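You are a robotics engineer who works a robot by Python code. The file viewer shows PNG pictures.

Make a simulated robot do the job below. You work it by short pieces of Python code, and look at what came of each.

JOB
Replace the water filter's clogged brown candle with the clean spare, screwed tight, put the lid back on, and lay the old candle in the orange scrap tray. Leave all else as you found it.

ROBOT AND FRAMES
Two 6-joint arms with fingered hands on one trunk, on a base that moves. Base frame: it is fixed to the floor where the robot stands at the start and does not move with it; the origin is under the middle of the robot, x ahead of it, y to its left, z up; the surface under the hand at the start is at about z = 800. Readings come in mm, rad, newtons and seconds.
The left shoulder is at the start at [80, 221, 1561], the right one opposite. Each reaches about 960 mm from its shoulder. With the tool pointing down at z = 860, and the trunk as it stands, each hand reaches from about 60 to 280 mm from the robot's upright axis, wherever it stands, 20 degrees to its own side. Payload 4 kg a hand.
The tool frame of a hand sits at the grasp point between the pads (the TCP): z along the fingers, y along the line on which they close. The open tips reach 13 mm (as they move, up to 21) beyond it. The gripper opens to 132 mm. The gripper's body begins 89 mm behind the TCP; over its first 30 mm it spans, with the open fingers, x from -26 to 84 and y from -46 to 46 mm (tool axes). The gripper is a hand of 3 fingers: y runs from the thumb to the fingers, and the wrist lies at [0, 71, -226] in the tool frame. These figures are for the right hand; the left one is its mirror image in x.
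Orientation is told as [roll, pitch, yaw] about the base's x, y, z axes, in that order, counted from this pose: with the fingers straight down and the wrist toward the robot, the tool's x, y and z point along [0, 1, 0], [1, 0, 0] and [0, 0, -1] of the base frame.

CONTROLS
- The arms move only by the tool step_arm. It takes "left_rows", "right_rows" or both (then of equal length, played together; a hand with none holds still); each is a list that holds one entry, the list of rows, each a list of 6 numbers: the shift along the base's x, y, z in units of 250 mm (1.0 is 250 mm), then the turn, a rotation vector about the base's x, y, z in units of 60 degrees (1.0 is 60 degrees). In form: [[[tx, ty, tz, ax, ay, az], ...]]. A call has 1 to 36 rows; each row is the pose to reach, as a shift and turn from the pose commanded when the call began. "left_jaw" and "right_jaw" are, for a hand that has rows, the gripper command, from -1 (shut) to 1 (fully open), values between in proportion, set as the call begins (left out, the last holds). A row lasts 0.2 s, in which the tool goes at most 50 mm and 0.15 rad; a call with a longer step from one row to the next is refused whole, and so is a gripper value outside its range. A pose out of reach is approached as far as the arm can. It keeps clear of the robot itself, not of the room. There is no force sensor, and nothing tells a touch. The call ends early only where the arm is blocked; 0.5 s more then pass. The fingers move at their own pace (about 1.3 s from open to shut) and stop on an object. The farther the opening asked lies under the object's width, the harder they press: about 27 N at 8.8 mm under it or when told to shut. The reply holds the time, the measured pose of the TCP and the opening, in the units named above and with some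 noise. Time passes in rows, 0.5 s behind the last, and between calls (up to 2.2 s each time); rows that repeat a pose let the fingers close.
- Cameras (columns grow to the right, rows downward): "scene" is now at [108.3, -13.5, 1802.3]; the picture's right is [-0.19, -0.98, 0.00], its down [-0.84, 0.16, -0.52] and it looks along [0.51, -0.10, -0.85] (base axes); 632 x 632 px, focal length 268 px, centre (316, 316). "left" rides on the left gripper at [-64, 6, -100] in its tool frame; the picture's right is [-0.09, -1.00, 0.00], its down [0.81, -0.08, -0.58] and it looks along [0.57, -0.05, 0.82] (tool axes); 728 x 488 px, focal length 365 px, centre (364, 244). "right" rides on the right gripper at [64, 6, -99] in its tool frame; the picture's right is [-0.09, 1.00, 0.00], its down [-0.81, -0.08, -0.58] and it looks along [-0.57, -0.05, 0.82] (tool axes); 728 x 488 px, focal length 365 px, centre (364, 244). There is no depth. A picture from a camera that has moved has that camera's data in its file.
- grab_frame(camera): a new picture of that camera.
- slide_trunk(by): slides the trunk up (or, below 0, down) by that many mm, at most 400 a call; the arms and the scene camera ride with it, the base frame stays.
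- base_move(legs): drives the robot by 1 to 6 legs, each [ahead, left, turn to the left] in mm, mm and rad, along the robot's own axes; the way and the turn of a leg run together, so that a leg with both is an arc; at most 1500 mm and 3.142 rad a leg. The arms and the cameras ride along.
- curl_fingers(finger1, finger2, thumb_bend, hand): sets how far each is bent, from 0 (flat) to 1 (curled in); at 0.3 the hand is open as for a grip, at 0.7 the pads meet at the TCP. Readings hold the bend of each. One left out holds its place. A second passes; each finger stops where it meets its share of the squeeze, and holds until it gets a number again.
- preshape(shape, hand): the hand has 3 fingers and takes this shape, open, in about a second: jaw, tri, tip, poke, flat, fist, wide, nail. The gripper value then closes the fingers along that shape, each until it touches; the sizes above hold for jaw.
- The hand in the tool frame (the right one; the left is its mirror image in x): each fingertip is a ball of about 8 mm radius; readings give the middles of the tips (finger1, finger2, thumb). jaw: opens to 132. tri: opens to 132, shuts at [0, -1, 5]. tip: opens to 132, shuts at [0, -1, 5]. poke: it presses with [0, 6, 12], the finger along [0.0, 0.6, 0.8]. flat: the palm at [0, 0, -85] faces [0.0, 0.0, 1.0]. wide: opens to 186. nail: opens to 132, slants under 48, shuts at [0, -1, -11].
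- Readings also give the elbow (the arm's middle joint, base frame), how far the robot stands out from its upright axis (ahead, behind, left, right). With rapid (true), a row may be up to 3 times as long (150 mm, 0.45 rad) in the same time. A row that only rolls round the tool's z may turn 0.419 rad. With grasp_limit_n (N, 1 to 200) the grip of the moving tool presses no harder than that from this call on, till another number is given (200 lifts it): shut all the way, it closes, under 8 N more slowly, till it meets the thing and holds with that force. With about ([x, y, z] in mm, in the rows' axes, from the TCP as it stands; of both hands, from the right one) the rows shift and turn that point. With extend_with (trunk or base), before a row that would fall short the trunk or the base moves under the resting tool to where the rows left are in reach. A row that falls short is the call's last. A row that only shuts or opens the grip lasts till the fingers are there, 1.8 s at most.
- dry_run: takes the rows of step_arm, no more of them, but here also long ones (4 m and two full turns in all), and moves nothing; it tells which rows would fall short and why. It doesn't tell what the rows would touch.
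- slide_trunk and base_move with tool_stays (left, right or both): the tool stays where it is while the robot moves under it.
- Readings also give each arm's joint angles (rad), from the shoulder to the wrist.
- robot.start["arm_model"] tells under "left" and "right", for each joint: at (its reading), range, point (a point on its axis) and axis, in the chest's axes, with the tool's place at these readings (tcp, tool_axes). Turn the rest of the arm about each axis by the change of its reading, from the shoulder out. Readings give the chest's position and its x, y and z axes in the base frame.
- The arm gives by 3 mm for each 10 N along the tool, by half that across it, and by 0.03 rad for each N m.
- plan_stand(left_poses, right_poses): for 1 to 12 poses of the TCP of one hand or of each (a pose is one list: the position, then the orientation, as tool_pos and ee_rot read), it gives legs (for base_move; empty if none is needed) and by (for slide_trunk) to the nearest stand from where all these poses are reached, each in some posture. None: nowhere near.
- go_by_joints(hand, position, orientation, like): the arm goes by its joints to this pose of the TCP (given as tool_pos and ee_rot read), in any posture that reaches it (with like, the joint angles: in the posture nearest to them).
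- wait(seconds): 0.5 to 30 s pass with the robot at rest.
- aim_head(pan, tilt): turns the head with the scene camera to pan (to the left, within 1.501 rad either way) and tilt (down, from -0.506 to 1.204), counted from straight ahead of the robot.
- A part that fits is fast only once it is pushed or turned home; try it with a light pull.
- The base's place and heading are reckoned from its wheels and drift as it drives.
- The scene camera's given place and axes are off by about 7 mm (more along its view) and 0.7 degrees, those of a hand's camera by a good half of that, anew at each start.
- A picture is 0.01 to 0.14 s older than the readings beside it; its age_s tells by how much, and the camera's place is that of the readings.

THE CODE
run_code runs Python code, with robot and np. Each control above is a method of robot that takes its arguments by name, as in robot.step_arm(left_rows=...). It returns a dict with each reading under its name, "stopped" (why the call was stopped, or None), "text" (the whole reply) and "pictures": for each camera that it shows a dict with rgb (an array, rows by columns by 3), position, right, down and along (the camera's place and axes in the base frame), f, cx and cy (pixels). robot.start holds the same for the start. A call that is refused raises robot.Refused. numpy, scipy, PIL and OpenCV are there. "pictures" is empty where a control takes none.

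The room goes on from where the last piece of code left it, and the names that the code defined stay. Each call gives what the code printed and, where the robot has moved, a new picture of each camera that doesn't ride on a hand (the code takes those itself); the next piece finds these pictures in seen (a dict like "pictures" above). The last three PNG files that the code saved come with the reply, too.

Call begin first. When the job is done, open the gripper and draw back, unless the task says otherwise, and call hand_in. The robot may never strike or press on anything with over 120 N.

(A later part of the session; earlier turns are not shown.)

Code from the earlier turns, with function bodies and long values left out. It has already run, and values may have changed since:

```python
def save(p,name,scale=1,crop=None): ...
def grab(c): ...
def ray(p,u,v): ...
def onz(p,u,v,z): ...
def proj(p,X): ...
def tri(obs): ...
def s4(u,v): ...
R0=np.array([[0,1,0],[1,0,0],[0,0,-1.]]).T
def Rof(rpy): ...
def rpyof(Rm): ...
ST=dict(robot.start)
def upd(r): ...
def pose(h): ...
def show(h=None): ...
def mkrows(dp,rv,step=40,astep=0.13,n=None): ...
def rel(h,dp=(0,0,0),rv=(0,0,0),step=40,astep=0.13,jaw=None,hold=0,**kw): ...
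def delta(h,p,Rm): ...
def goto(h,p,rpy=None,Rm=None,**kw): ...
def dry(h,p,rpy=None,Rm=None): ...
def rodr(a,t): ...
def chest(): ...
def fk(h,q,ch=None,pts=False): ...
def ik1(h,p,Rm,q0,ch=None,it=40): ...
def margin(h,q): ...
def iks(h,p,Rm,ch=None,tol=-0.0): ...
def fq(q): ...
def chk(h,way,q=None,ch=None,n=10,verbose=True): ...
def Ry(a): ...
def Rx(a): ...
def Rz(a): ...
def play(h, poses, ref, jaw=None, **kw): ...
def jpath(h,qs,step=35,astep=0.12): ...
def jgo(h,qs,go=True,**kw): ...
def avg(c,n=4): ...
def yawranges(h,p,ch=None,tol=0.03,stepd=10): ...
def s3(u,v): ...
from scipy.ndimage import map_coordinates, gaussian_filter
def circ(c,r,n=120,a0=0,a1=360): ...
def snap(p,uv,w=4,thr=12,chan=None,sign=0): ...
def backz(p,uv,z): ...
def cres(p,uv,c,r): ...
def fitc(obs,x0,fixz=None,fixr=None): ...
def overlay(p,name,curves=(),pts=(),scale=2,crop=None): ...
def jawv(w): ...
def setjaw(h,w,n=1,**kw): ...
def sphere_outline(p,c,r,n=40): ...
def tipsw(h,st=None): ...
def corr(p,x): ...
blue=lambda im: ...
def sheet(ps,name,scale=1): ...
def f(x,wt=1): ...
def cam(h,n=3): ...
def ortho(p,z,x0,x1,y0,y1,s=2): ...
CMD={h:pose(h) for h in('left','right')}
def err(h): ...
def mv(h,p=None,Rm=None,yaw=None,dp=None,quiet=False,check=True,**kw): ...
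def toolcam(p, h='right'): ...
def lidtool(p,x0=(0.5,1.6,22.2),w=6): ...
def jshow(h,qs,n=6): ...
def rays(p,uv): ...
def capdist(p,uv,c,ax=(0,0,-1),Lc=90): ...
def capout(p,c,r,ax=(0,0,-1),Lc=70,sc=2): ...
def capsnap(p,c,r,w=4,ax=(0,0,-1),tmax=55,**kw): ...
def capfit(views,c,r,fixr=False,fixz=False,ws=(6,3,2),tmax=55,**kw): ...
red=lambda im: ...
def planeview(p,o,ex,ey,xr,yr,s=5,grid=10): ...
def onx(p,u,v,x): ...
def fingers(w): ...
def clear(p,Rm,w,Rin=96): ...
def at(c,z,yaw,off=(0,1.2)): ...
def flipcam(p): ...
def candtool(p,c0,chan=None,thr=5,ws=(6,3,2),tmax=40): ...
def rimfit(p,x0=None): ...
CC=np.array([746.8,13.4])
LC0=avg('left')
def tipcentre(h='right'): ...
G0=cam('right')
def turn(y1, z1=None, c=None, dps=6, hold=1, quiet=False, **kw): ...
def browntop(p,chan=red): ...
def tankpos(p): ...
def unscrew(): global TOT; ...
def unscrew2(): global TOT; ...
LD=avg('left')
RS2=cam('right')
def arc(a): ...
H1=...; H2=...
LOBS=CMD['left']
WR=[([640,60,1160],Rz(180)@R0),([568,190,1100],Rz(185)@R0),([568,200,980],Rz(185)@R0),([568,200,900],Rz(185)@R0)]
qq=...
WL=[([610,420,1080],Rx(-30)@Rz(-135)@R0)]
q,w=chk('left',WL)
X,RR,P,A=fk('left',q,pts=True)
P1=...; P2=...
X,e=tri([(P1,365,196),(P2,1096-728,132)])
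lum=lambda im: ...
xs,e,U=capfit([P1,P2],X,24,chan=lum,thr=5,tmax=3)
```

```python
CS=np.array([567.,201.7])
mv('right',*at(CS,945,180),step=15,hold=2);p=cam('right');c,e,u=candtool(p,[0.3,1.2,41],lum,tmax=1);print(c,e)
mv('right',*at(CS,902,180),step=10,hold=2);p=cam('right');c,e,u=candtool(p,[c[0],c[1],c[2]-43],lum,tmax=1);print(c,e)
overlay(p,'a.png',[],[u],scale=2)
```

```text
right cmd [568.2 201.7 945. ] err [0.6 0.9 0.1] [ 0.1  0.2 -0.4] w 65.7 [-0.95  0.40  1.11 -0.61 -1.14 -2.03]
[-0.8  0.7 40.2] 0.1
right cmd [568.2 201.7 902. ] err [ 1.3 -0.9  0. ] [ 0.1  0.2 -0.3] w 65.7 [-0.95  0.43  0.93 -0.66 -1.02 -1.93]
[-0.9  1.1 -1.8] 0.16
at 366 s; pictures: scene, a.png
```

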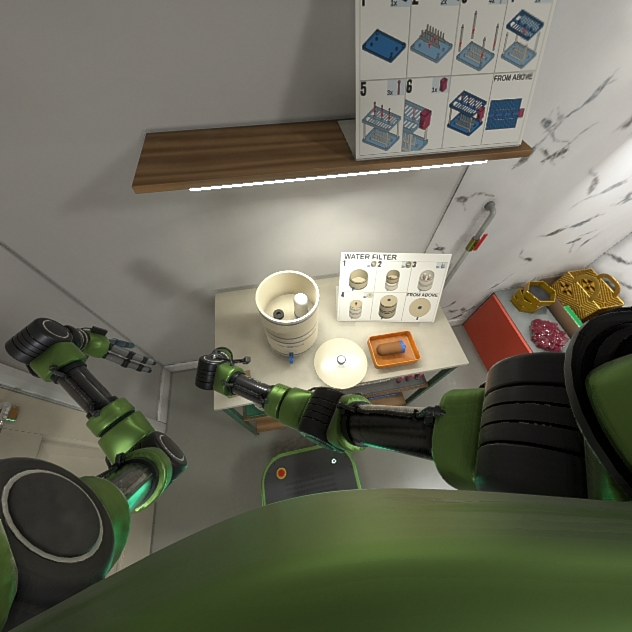

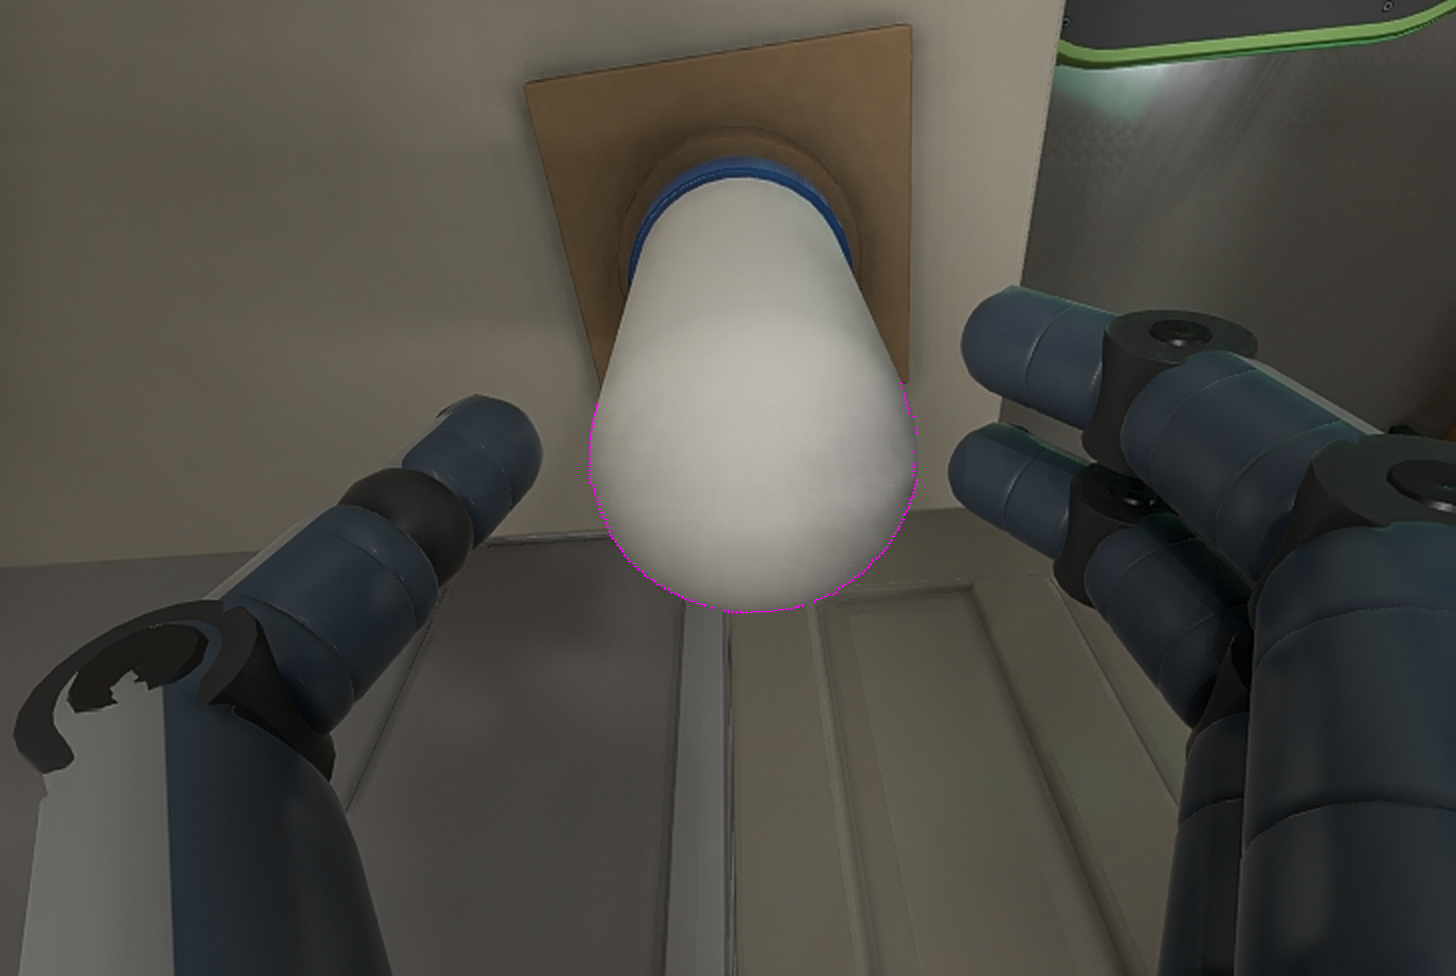

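```python
def collar(p):
    # collar top (r=26) position in the tool frame, from the blue arc
    im=p['rgb'].astype(float);b=(im[...,2]-im[...,0])/(im.sum(2)+20)
    m=(b>0.1)[40:160,290:450];ys,xs=np.nonzero(m)
    return np.round([xs.min()+290,xs.max()+290,ys.min()+40,xs.mean()+290,ys.mean()+40],1)
mv('right',dp=[0,1.0,-1.5],hold=1)
setjaw('right',50)
setjaw('right',0,grasp_limit_n=6);print(ST['right_width'],tipcentre())
setjaw('right',0,4,grasp_limit_n=200);print(ST['right_width'],tipcentre())
a=cam('right');print(candtool(a,[0.3,1,-3],lum,tmax=1)[:2])
mv('right',dp=[0,0,20],step=3,hold=1);b=cam('right');l=avg('left')
print(candtool(b,[0.3,1,-3],lum,tmax=1)[:2])
sheet([a,b,l,G0],'a.png')
```

```text
right cmd [568.2 202.7 900.5] err [ 1.5 -0.7 -0.8] [ 0.1  0.2 -0.3] w 65.7 [-0.95  0.44  0.91 -0.66 -1.01 -1.93]
42.5 [ 1.   0.5 30.8]
40.5 [ 0.9  0.7 29.2]
(array([ 0.9,  2.2, -5.1]), np.float64(0.17))
right cmd [568.2 202.7 920.5] err [0.  0.6 1.2] [ 0.1  0.2 -0.3] w 40.5 [-0.95  0.42  1.01 -0.64 -1.07 -1.98]
(array([ 1. ,  2.2, -5.1]), np.float64(0.17))
at 372 s; pictures: scene, a.png
```

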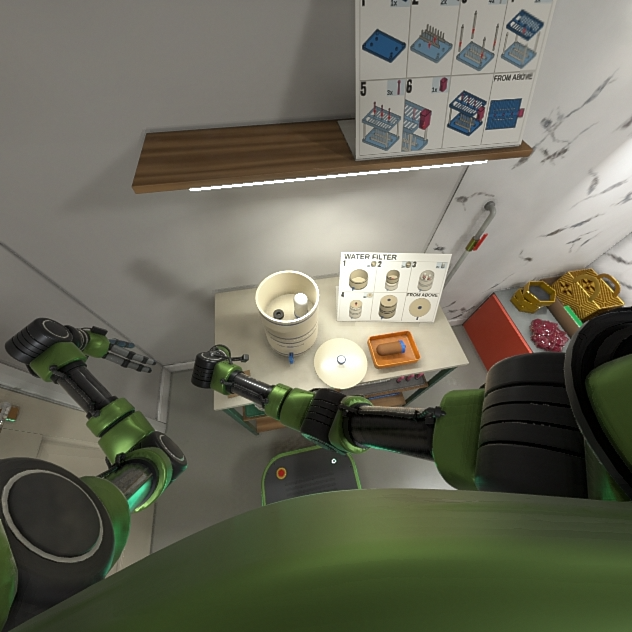

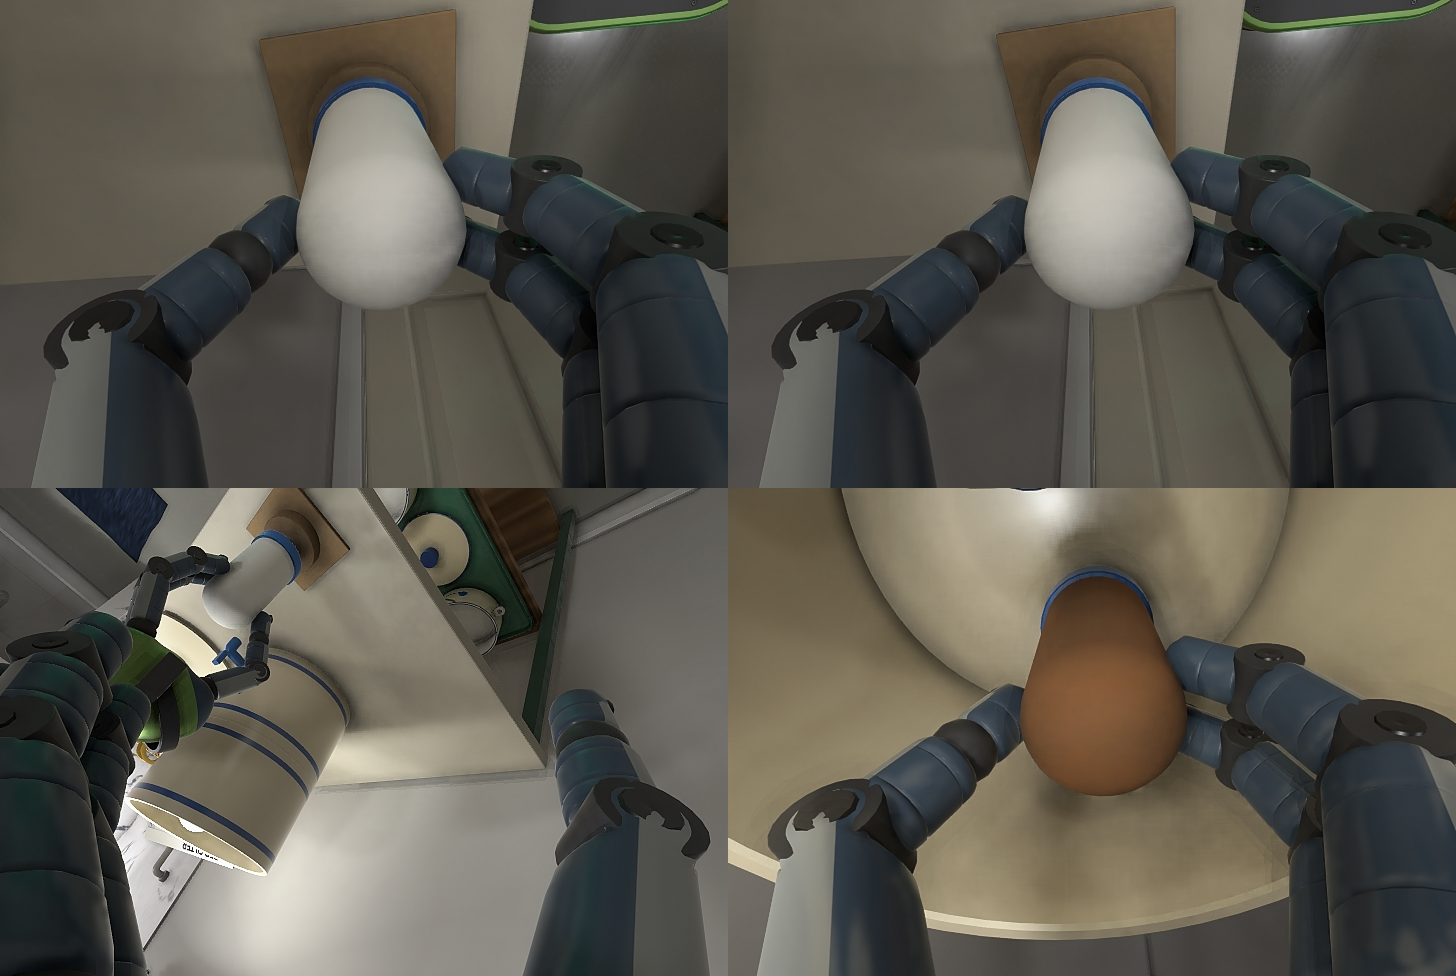

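```python
W=[([568,195,1050],Rz(180)@R0),([600,150,1205],Rz(180)@R0),at([735,10],1200,178)]
q,w=chk('right',W)
if w>0:
    for p,Rm in W: mv('right',p,Rm,step=25)
    mv('left',*LOBS,hold=2)
    LE=avg('left');N1=cam('right')
    pp,RR=pose('right')
    print(candtool(N1,[1,2,-5],lum,tmax=1)[:2])
    v=pp-LE['position'];v[2]=0;v/=np.linalg.norm(v);ex=np.array([-v[1],v[0],0])
    a=planeview(LE,pp,ex,np.array([0,0,-1.]),(-60,60),(-40,130),6);b=planeview(LD,np.array(LD['st']['right_tool_pos']),ex,np.array([0,0,-1.]),(-60,60),(-40,130),6)
    save({'rgb':np.hstack([a,b])},'a.png');save(N1,'b.png',4,(250,0,500,320))
```

```text
[ 568.  195. 1050.] True [-0.94  0.38  1.44 -0.55 -1.39 -2.23] min margin 0.62 j5
[ 600.  150. 1205.] True [-0.83  0.48  1.76 -0.50 -1.71 -2.52] min margin 0.30 j5
[ 736.   10. 1200.] True [-0.45  0.54  1.64 -0.30 -1.55 -2.75] min margin 0.26 j6
right cmd [ 568.  195. 1050.] err [-0.5  0.2  0.7] [ 0.2  0.2 -0.3] w 40.5 [-0.94  0.37  1.46 -0.55 -1.40 -2.22]
right cmd [ 600.  150. 1205.] err [-0.7  0.9 -0.4] [ 0.2  0.2 -0.3] w 40.6 [-0.84  0.48  1.77 -0.50 -1.72 -2.51]
right cmd [ 736.2   10.  1200. ] err [0.8 0.  2.2] [ 0.2 -0.  -0.3] w 40.2 [-0.46  0.54  1.66 -0.31 -1.57 -2.74]
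left cmd [ 640.  215. 1130.] err [-0.5  0.4  0.4] [ 0.1 -0.1  0.2] w 131.7 [ 0.33  0.09  1.95  0.63 -1.45 -2.92]
(array([ 0.8,  1.8, -4.8]), np.float64(0.13))
at 379 s; pictures: scene, a.png, b.png
```

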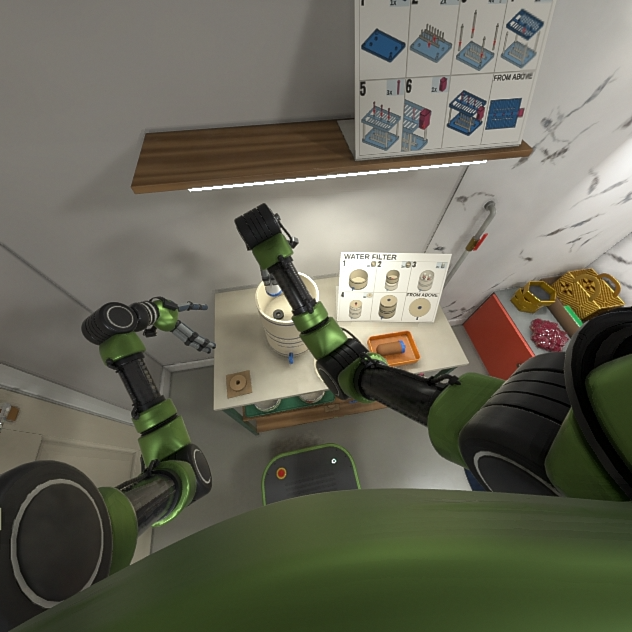

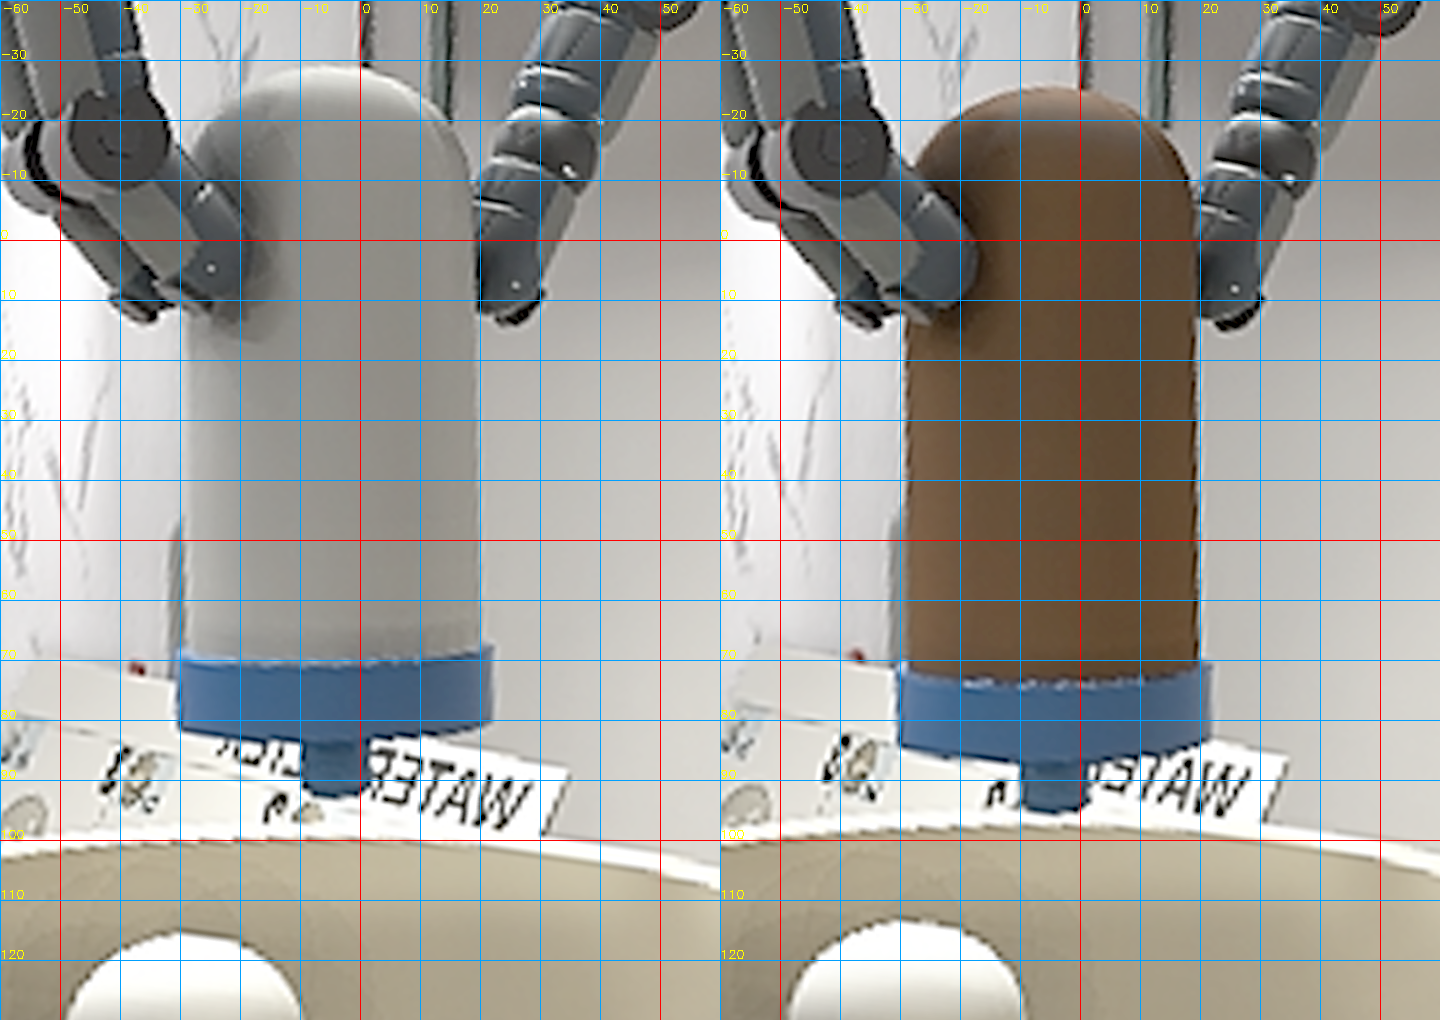

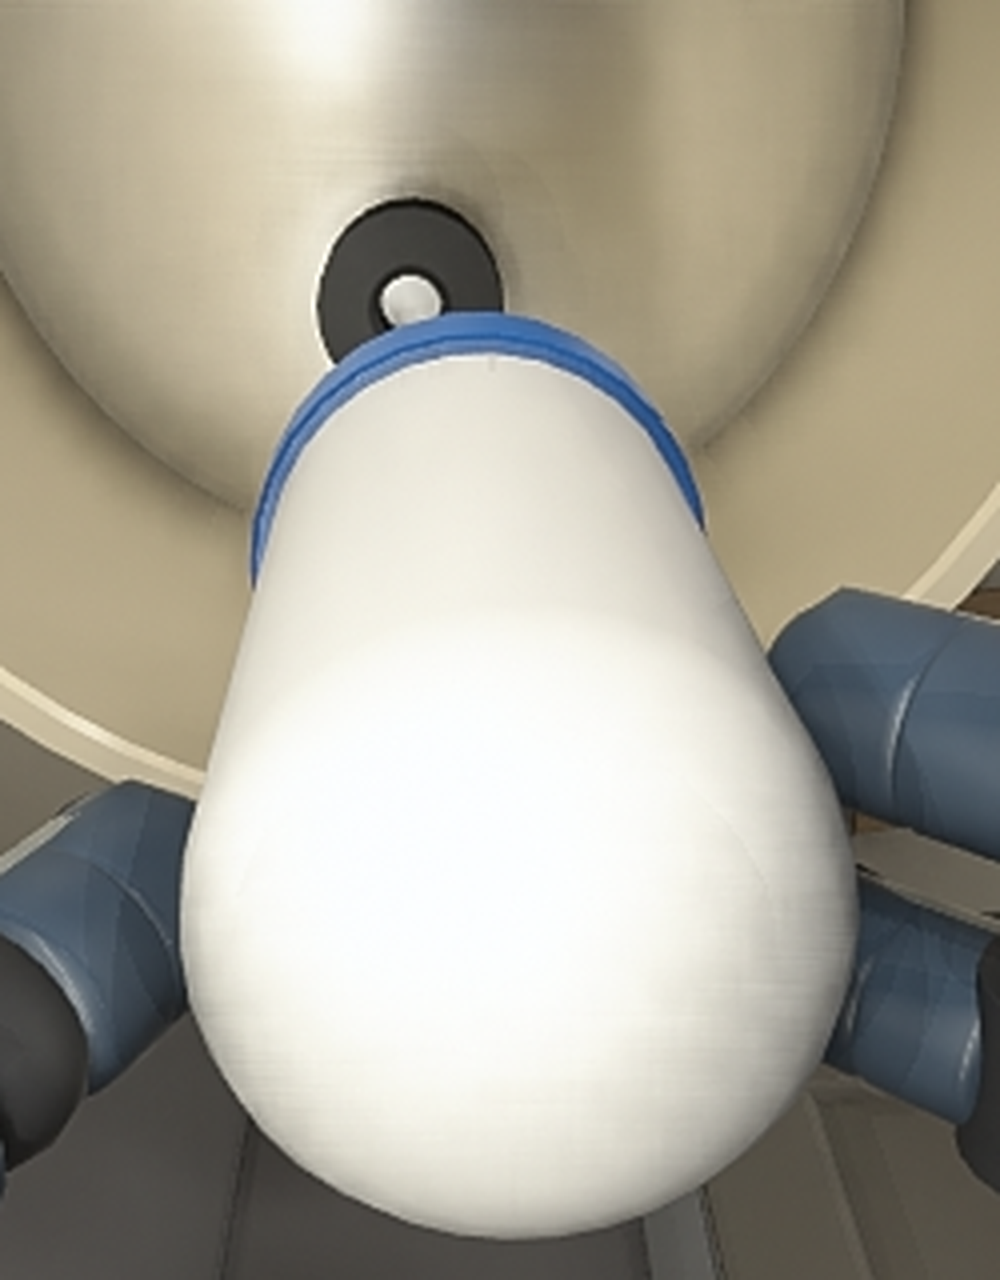

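```python
CN=CC+(Rz(193)@R0)[:2,1]*0.9
mv('right',*at(CN,1150,180),step=15)
mv('right',*at(CN,1085,193),step=12,hold=1);a=cam('right')
mv('right',*at(CN,1061,193),step=6,hold=2);b=cam('right');l=avg('left')
print(candtool(b,[1,2,-5],lum,tmax=1)[:2])
sheet([a,b],'a.png');save(l,'b.png',6,(360,210,520,320))
```

```text
right cmd [ 747.1   13.2 1150. ] err [-0.2 -0.2  0.7] [-0.1  0.  -0.5] w 40.2 [-0.46  0.50  1.55 -0.30 -1.42 -2.73]
right cmd [ 747.1   13.5 1085. ] err [ 1.1 -1.1  0.4] [ 0.4  0.2 -0.3] w 40.2 [-0.42  0.44  1.46 -0.13 -1.22 -2.94]
right cmd [ 747.1   13.5 1061. ] err [-0.4  0.9  0.7] [ 0.4  0.2 -0.4] w 40.2 [-0.42  0.42  1.41 -0.14 -1.15 -2.93]
(array([ 0.9,  1.9, -4.8]), np.float64(0.14))
at 384 s; pictures: scene, a.png, b.png
```

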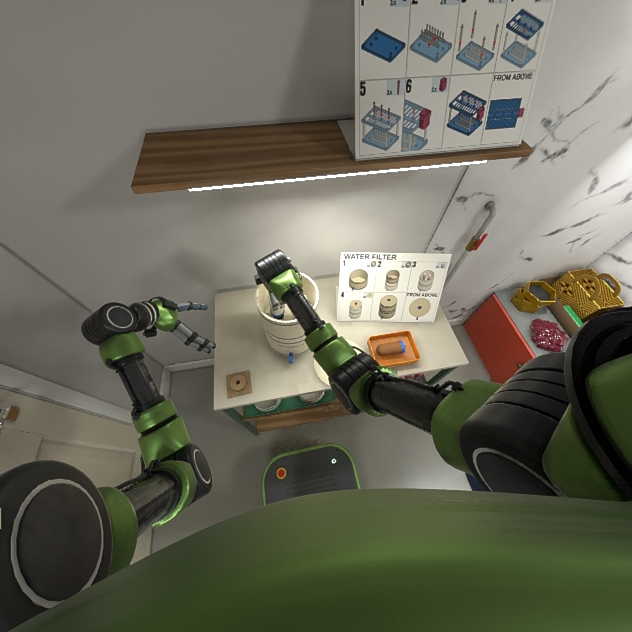

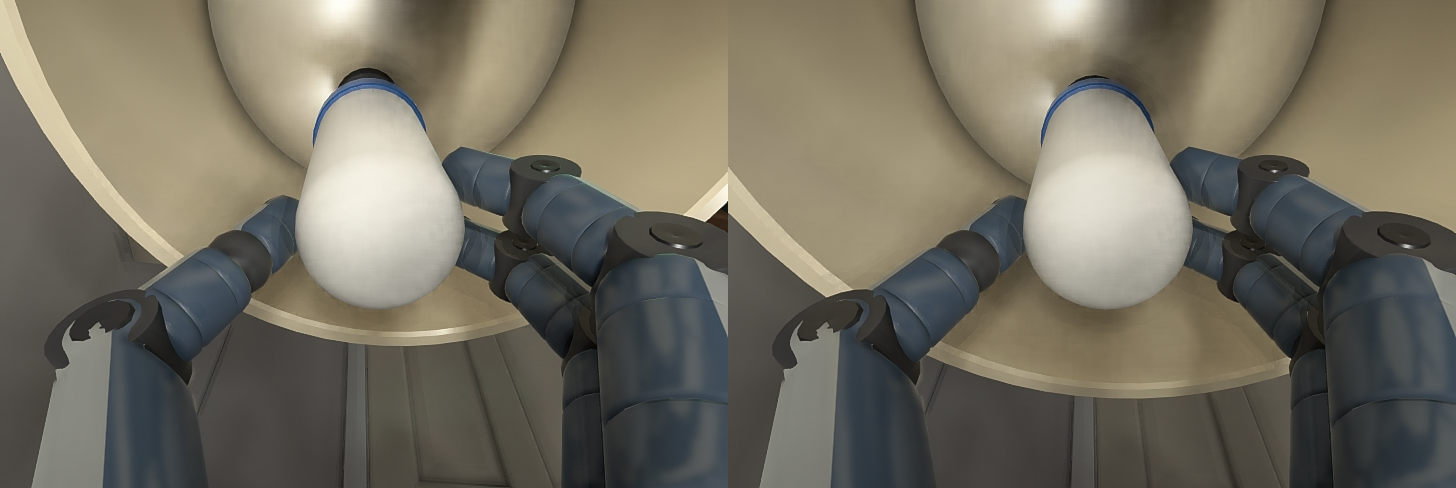

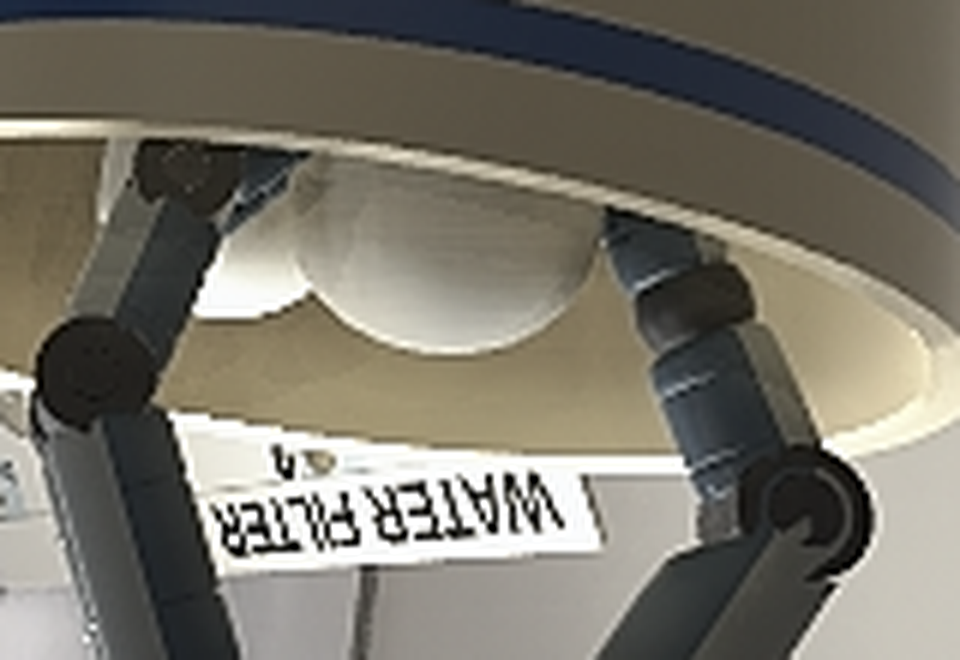

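```python
def ringfit(p,z,x0,arc=None):
    pt=toolcam(p);x=np.array([*x0,z,19.6])
    for w in(4,2):
        C=circ(x[:3],19.6,60,*(arc or (0,360)))
        u=snap(pt,proj(pt,C),w,thr=10,chan=lum);x,e=fitc([(pt,u)],x,fixz=z,fixr=19.6)
    return x,e,len(u)
print(ringfit(H2,1052-958,(0.5,1.7),(-50,50)),ringfit(a,1085.5-958,(0.5,0.5),(-45,45)))
def wtop(p,lo=240,hi=275):
    im=p['rgb'].astype(float)[lo:hi,434:444,2].mean(1)
    g=-np.gradient(gaussian_filter(im,.8));i=g[2:-2].argmax()+2
    a,b,c=g[i-1:i+2];return lo+i+.5*(a-c)/(a-2*b+c)
def rimv(p):
    im=p['rgb'].astype(float)[226:244,434:444].mean((1,2))
    g=np.gradient(gaussian_filter(im,.8));i=g[2:-2].argmax()+2
    a,b,c=g[i-1:i+2];return 226+i+.5*(a-c)/(a-2*b+c)
print('rim old',rimv(LC0),'now',rimv(l),'top',wtop(l))
for z in(1057,1055,1053,1051,1049.5,1048,1047):
    mv('right',*at(CN,z,193),step=2,quiet=True);l=avg('left',3);p=cam('right',2)
    print(z,err('right'),'top %.2f rim %.2f'%(wtop(l),rimv(l)),candtool(p,[1,2,-5],lum,tmax=1)[0])
sheet([b,p],'a.png')
```

```text
(array([ 1.8,  1.6, 94. , 19.6]), np.float64(0.19587429436355314), 60) (array([  2.7,   0.6, 127.5,  19.6]), np.float64(0.18728663481580718), 60)
rim old 236.05737592824804 now 236.07863134159075 top 268.19783406427507
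1057 (array([ 0.1, -0.1,  0.4]), array([ 0.4,  0.2, -0.4])) top 264.65 rim 236.11 [ 0.9  1.9 -4.8]
1055 (array([ 0.1, -0.3, -0.7]), array([ 0.4,  0.2, -0.4])) top 262.11 rim 236.11 [ 0.9  1.9 -4.9]
1053 (array([-0.1,  0.9,  0.7]), array([ 0.4,  0.2, -0.4])) top 260.57 rim 236.10 [ 0.9  1.9 -4.9]
1051 (array([ 0.7, -0.6,  1.2]), array([ 0.4,  0.2, -0.4])) top 258.83 rim 236.12 [ 0.8  1.4 -4.8]
1049.5 (array([-0.4, -0.2,  1.1]), array([ 0.4,  0.1, -0.4])) top 257.41 rim 236.15 [ 0.8  1.1 -4.8]
1048 (array([0.9, 0.1, 0.2]), array([ 0.4,  0.2, -0.4])) top 255.61 rim 236.47 [ 0.7  1.1 -4.9]
1047 (array([0.9, 0.2, 1.1]), array([ 0.4,  0.1, -0.4])) top 255.36 rim 236.01 [ 0.8  1.1 -5. ]
at 388 s; pictures: scene, a.png
```

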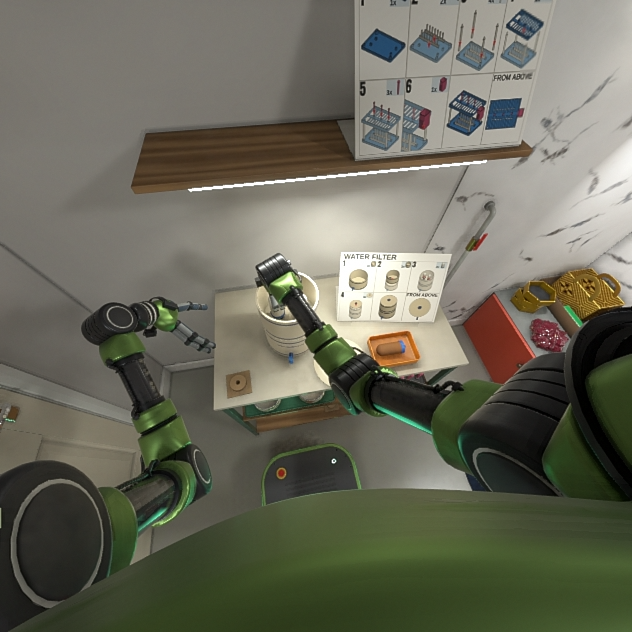

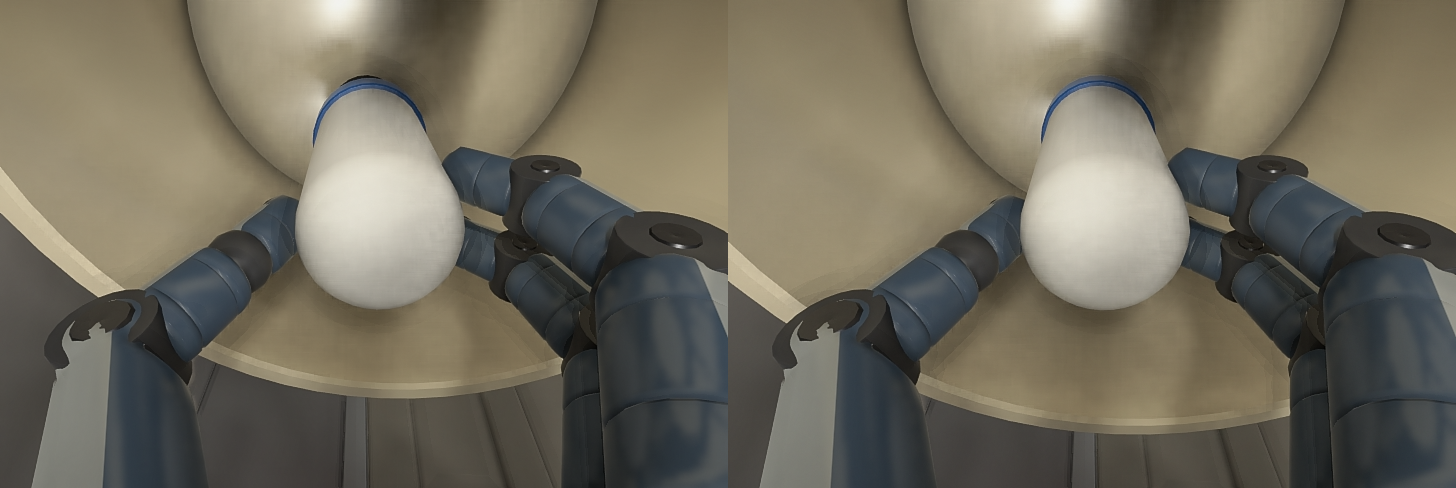

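```python
CC0=CC.copy();CC=(CC+CN)/2
def look():
    l=avg('left',3);return 'top %.2f rim %.2f side %.2f'%(wtop(l),rimv(l),tankpos(l)[1])
turn(193,1046.3,hold=1);print(look())
turn(175,1046.1,dps=4);print(look())
turn(157,1045.9,dps=4);print(look())
turn(157,1050);print('pull',look())
turn(157,1047);print(look())
p=cam('right');print(candtool(p,[1,1,-5],lum,tmax=1)[:2]);l=avg('left');save(p,'a.png',1.5);save(l,'b.png',6,(360,210,520,320))
```

```text
yaw 193 z 1046.3 err [0.6 0.1 1.6] [ 0.4  0.1 -0.4] w 40.1
top 255.35 rim 235.93 side 527.14
yaw 175 z 1046.1 err [1.  0.3 1.2] [ 0.2  0.2 -0.1] w 40.1
top 255.29 rim 235.97 side 526.97
yaw 157 z 1045.9 err [1.2 0.5 1.1] [ 0.1 -0.1 -0.1] w 40.6
top 255.35 rim 236.29 side 526.56
yaw 157 z 1050 err [ 1.1  0.4 -2.7] [ 0.1 -0.  -0.2] w 40.6
pull top 255.37 rim 236.70 side 526.23
yaw 157 z 1047 err [1.  0.4 0.2] [ 0.1 -0.1 -0.2] w 40.6
top 255.24 rim 236.14 side 526.55
(array([ 0.6,  0.7, -5.2]), np.float64(0.15))
at 392 s; pictures: scene, a.png, b.png
```

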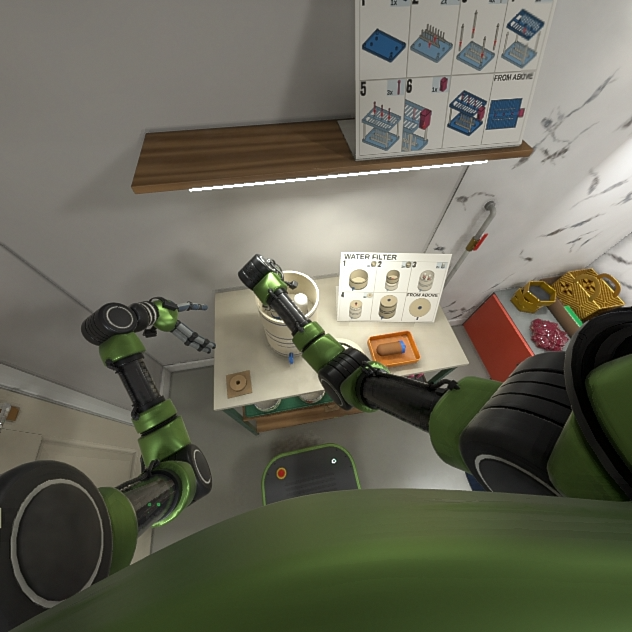

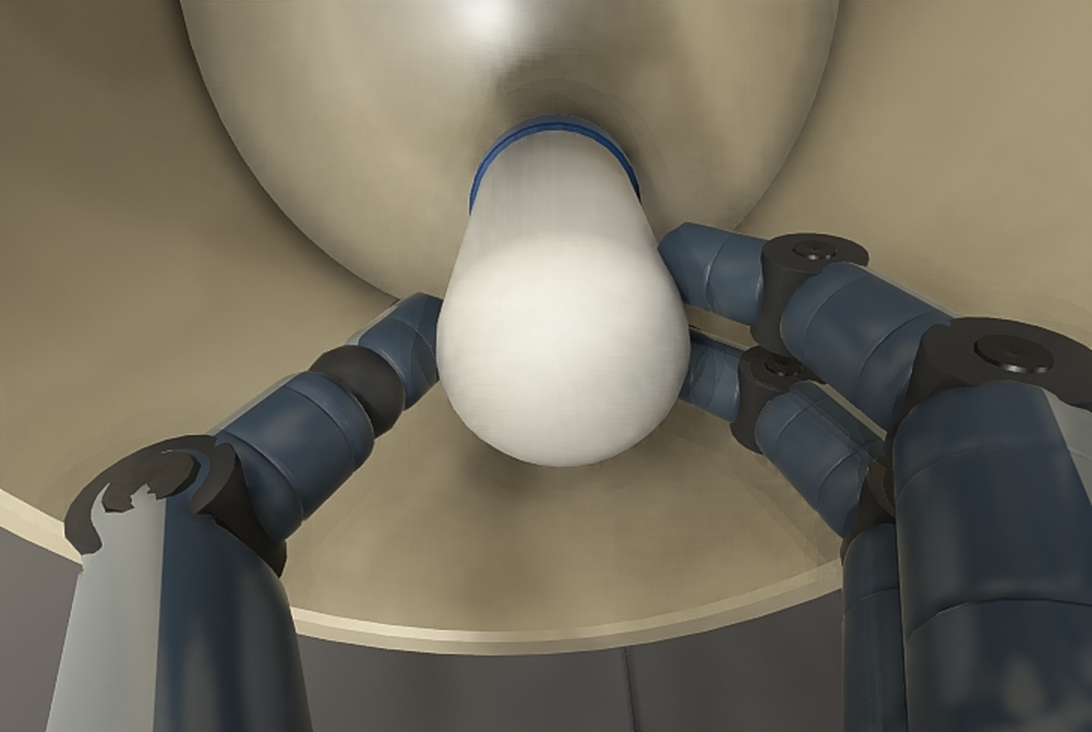

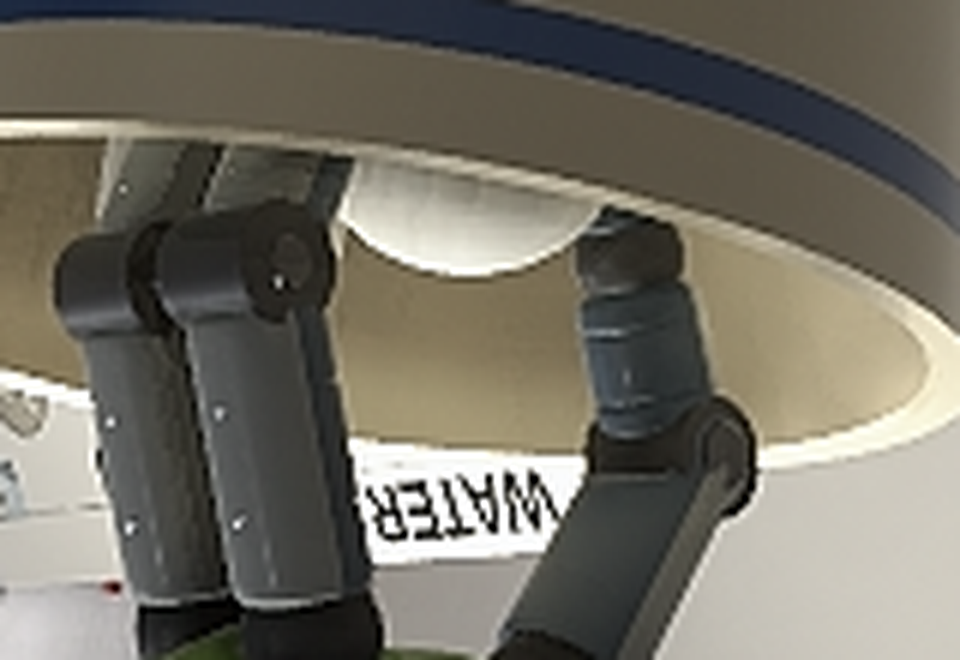

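```python
CC=CC0+[0.1,0];TIN=36;ZG=1050.2;SL=[]
def screw(y1=157,dps=6):
    global TIN,ZG
    setjaw('right',54)
    turn(193,ZG,dps=8,hold=0,quiet=True)
    setjaw('right',0)
    ZG-=.2*(193-y1)/36
    e=turn(y1,ZG-.3,dps=dps,quiet=True);TIN+=193-y1
    l=avg('left',2);SL.append((TIN,wtop(l),e[1][2]))
    print(TIN,'err',e[0],e[1],'w',ST['right_width'],'top %.2f rim %.2f side %.2f'%(wtop(l),rimv(l),tankpos(l)[1]))
    return e
for i in range(11):
    e=screw()
    if e[1][2]>0.25:break
save(cam('right'),'a.png',1.5)
```

```text
72 err [ 1.4 -0.6 -0.4] [ 0.1  0.1 -0. ] w 40.4 top 255.20 rim 236.16 side 526.97
108 err [1.4 0.6 0. ] [ 0.2  0.3 -0.5] w 40.5 top 254.96 rim 236.43 side 526.40
144 err [1.8 0.6 0.4] [ 0.2  0.1 -0.2] w 41.3 top 254.72 rim 236.33 side 526.35
180 err [0.6 0.1 0.2] [ 0.1 -0.1 -0.2] w 40.4 top 254.54 rim 236.60 side 526.53
216 err [1.7 1.4 0.4] [ 0.1  0.  -0.2] w 41.3 top 254.37 rim 236.56 side 526.50
252 err [ 1.5 -0.  -0.5] [ 0.   0.1 -0.4] w 40.1 top 254.20 rim 236.47 side 526.35
288 err [1.8 0.3 0.1] [ 0.2 -0.1 -0.1] w 40.5 top 253.87 rim 236.19 side 526.73
324 err [0.4 0.7 0.6] [ 0.2  0.2 -0.3] w 41.1 top 253.55 rim 236.15 side 526.69
360 err [ 0.7 -0.   0.6] [ 0.2  0.3 -0.3] w 40.9 top 253.42 rim 236.20 side 526.23
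396 err [0.4 0.6 0.7] [ 0.3  0.2 -0.4] w 41.7 top 253.33 rim 236.17 side 526.54
432 err [-0.1 -0.3  0.2] [ 0.1  0.  -0.1] w 40.5 top 253.16 rim 236.73 side 525.76
at 458 s; pictures: scene, a.png
```

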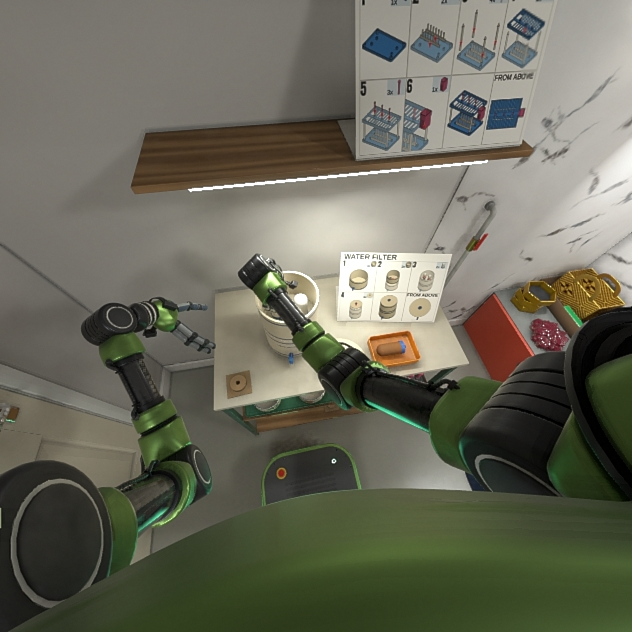

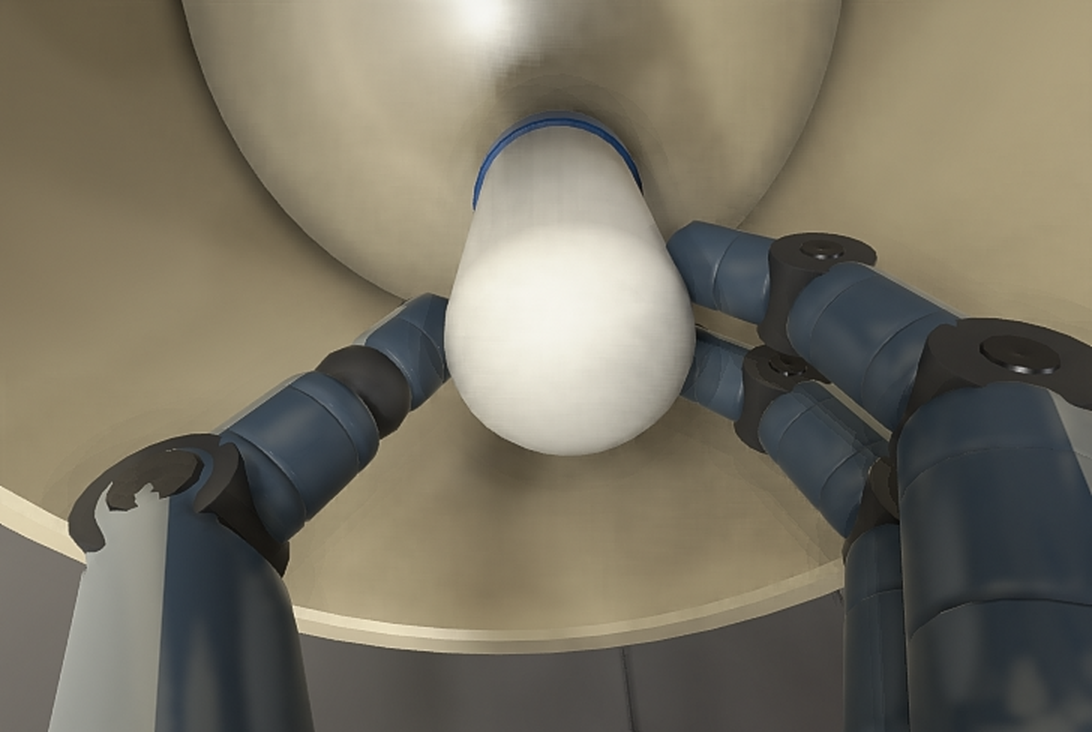

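```python
setjaw('right',54);turn(175,dps=8);print(look());p=cam('right',2);print(candtool(p,[1,1,-3],lum,tmax=1)[:2])
for i in range(15):
    e=screw()
    if e[1][2]>0.25:break
setjaw('right',54);turn(175,dps=8);print(look());p=cam('right',2);print(candtool(p,[1,1,-3],lum,tmax=1)[:2])
sheet([LC0,avg('left')],'a.png')
```

```text
yaw 175 z 1047.7 err [-0.2  0.1  1.3] [ 0.2  0.2 -0.1] w 54.2
top 252.79 rim 236.21 side 526.51
(array([ 0.5,  1.5, -2.3]), np.float64(0.15))
468 err [1.8 1.  0.2] [ 0.3  0.  -0.1] w 42.2 top 252.80 rim 236.46 side 525.97
504 err [ 1.9 -0.7 -0.6] [ 0.   0.2 -0.1] w 39.8 top 252.43 rim 236.15 side 526.47
540 err [ 1.2  0.2 -0.8] [ 0.2 -0.  -0.2] w 40.4 top 252.35 rim 236.68 side 525.87
576 err [ 0.2 -1.4 -0.6] [ 0.   0.  -0.1] w 40.2 top 252.15 rim 236.21 side 526.09
612 err [ 0.9 -0.9 -0.7] [ 0.2 -0.  -0.4] w 41.0 top 251.76 rim 236.02 side 526.38
648 err [ 1.3 -0.2  0.1] [ 0.1 -0.  -0.2] w 40.7 top 251.63 rim 236.20 side 526.09
684 err [ 0.6 -0.1 -0.7] [ 0.1  0.  -0.3] w 40.5 top 251.38 rim 236.21 side 526.08
720 err [2.3 0.7 0.3] [ 0.   0.2 -0.2] w 40.5 top 251.18 rim 236.00 side 526.54
756 err [ 0.5 -0.4 -0.5] [ 0.1  0.  -0.4] w 41.1 top 251.09 rim 236.21 side 526.14
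792 err [ 1.2 -0.8 -0.3] [ 0.   0.1 -0.2] w 40.4 top 250.73 rim 235.97 side 526.58
828 err [ 0.3  1.3 -0.2] [ 0.1 -0.2 -0.3] w 40.6 top 250.77 rim 236.49 side 525.85
864 err [0.7 0.2 0.1] [-0.   0.1 -0.1] w 40.0 top 250.42 rim 236.07 side 526.55
900 err [1.  1.1 0.2] [ 0.1  0.3 -0.1] w 40.9 top 250.35 rim 236.54 side 525.93
936 err [ 0.5 -0.6  0. ] [ 0.   0.1 -0.2] w 41.0 top 250.09 rim 236.25 side 526.06
972 err [ 1.8 -1.  -0.1] [ 0.1  0.1 -0.4] w 41.6 top 249.74 rim 236.08 side 526.33
yaw 175 z 1044.7 err [1.8 0.4 0.6] [ 0.2  0.2 -0.2] w 54.1
top 249.71 rim 236.12 side 526.55
(array([ 0.7,  2.3, -2.5]), np.float64(0.14))
at 553 s; pictures: scene, a.png
```

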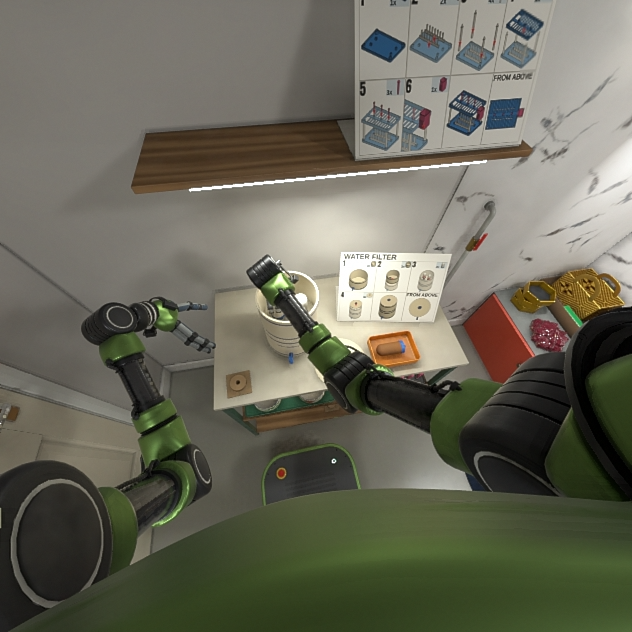

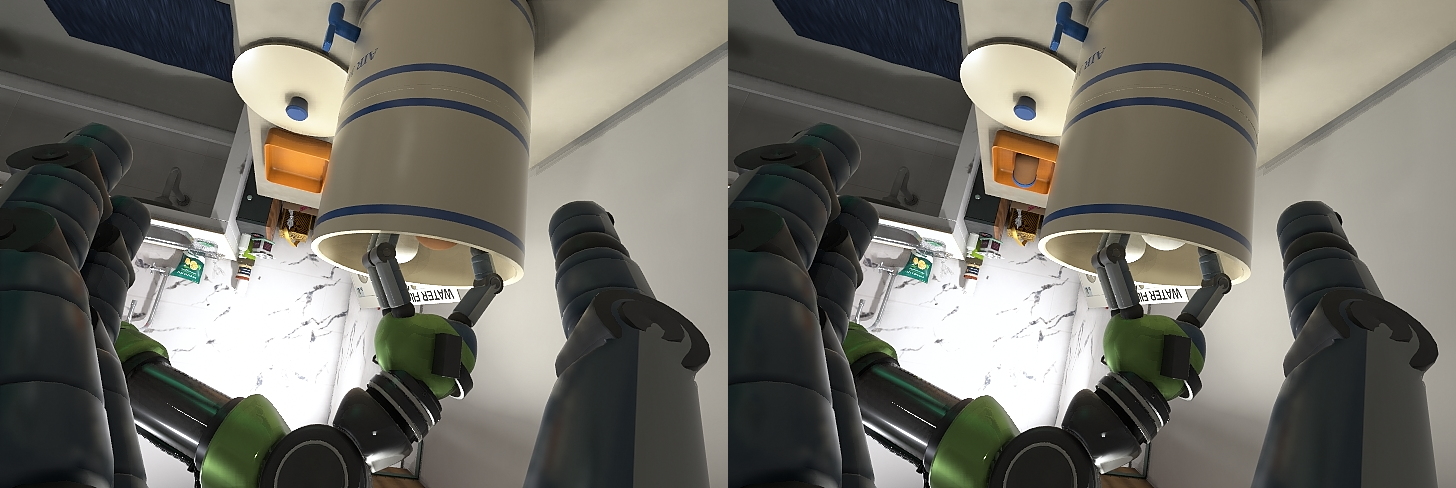

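```python
def otherx(l):
    im=l['rgb'].astype(float)[254:266,398:410,2].mean(1)
    g=-np.gradient(gaussian_filter(im,.8));return 254+g.argmax()
def fine(stop=0.35,stepd=6):
    global TIN,ZG
    setjaw('right',54) if ST['right_width']<50 else None
    turn(193,ZG,dps=8,hold=0,quiet=True)
    setjaw('right',0);print('grip',err('right'),ST['right_width'])
    y=193
    while y>157:
        y-=stepd;ZG-=.2*stepd/36;TIN+=stepd
        e=turn(y,ZG-.2,dps=3,quiet=True)
        print(TIN,y,'err',e[0],np.round(e[1],2).tolist(),'q6 %.3f'%ST['right_joint angles'][6],look())
        if e[1][2]>stop: return True
    return False
for i in range(4):
    t=fine()
    if t:break
print(t);save(cam('right'),'a.png',1.5)
```

```text
grip (array([ 0.8,  0.7, -2.4]), array([-0.3,  0.4, -0.2])) 41.0
978 187 err [ 1.   0.6 -2.2] [-0.07, 0.11, -0.21] q6 -2.798 top 250.06 rim 236.79 side 525.84
984 181 err [ 1.2  0.8 -2. ] [0.29, 0.06, -0.22] q6 -2.672 top 249.67 rim 236.10 side 526.32
990 175 err [1.2 1.4 0.2] [-0.14, 0.36, -0.13] q6 -2.557 top 249.71 rim 236.23 side 526.03
996 169 err [1.3 1.3 0.2] [-0.05, 0.36, -0.21] q6 -2.440 top 249.71 rim 236.34 side 526.01
1002 163 err [1.4 1.3 0.4] [-0.15, 0.29, -0.05] q6 -2.332 top 249.83 rim 236.71 side 525.67
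1008 157 err [ 0.2 -0.1  0.3] [-0.01, 0.13, -0.12] q6 -2.224 top 249.92 rim 236.80 side 525.77
grip (array([ 0. ,  0.9, -0.5]), array([ 0.1,  0.2, -0.3])) 41.4
1014 187 err [ 0.   1.  -0.2] [-0.2, 0.21, -0.15] q6 -2.796 top 249.71 rim 236.37 side 526.02
1020 181 err [ 0.3  1.  -0.1] [0.06, 0.06, -0.11] q6 -2.674 top 249.51 rim 236.14 side 526.47
1026 175 err [ 0.5  1.  -0.1] [-0.32, 0.32, -0.19] q6 -2.553 top 249.38 rim 236.13 side 526.14
1032 169 err [-0.4  0.9  0.3] [0.11, 0.27, -0.15] q6 -2.438 top 249.54 rim 236.37 side 526.06
1038 163 err [-0.3  0.9  0.4] [-0.0, 0.18, -0.22] q6 -2.328 top 249.62 rim 236.75 side 525.61
1044 157 err [-0.3  0.8  0.3] [0.14, 0.19, -0.3] q6 -2.222 top 249.35 rim 236.09 side 526.21
grip (array([-0.1, -0.4,  0.7]), array([ 0.1,  0.2, -0.3])) 41.8
1050 187 err [ 0.2 -0.3  0.8] [-0.03, 0.28, -0.09] q6 -2.798 top 249.36 rim 236.10 side 526.41
1056 181 err [ 0.3 -0.4  0.9] [-0.17, 0.17, -0.05] q6 -2.674 top 249.32 rim 236.05 side 526.46
1062 175 err [0.4 0.2 0. ] [0.07, 0.17, -0.08] q6 -2.557 top 249.33 rim 236.27 side 526.01
1068 169 err [0.4 0.1 0.1] [-0.06, 0.01, 0.02] q6 -2.442 top 249.35 rim 236.32 side 525.99
1074 163 err [ 0.6  0.2 -0. ] [-0.04, 0.25, 0.24] q6 -2.335 top 249.34 rim 236.28 side 526.26
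1080 157 err [1.1 0.4 0.1] [-0.14, 0.25, 0.51] q6 -2.234 top 249.31 rim 236.29 side 525.97
True
at 582 s; pictures: scene, a.png
```

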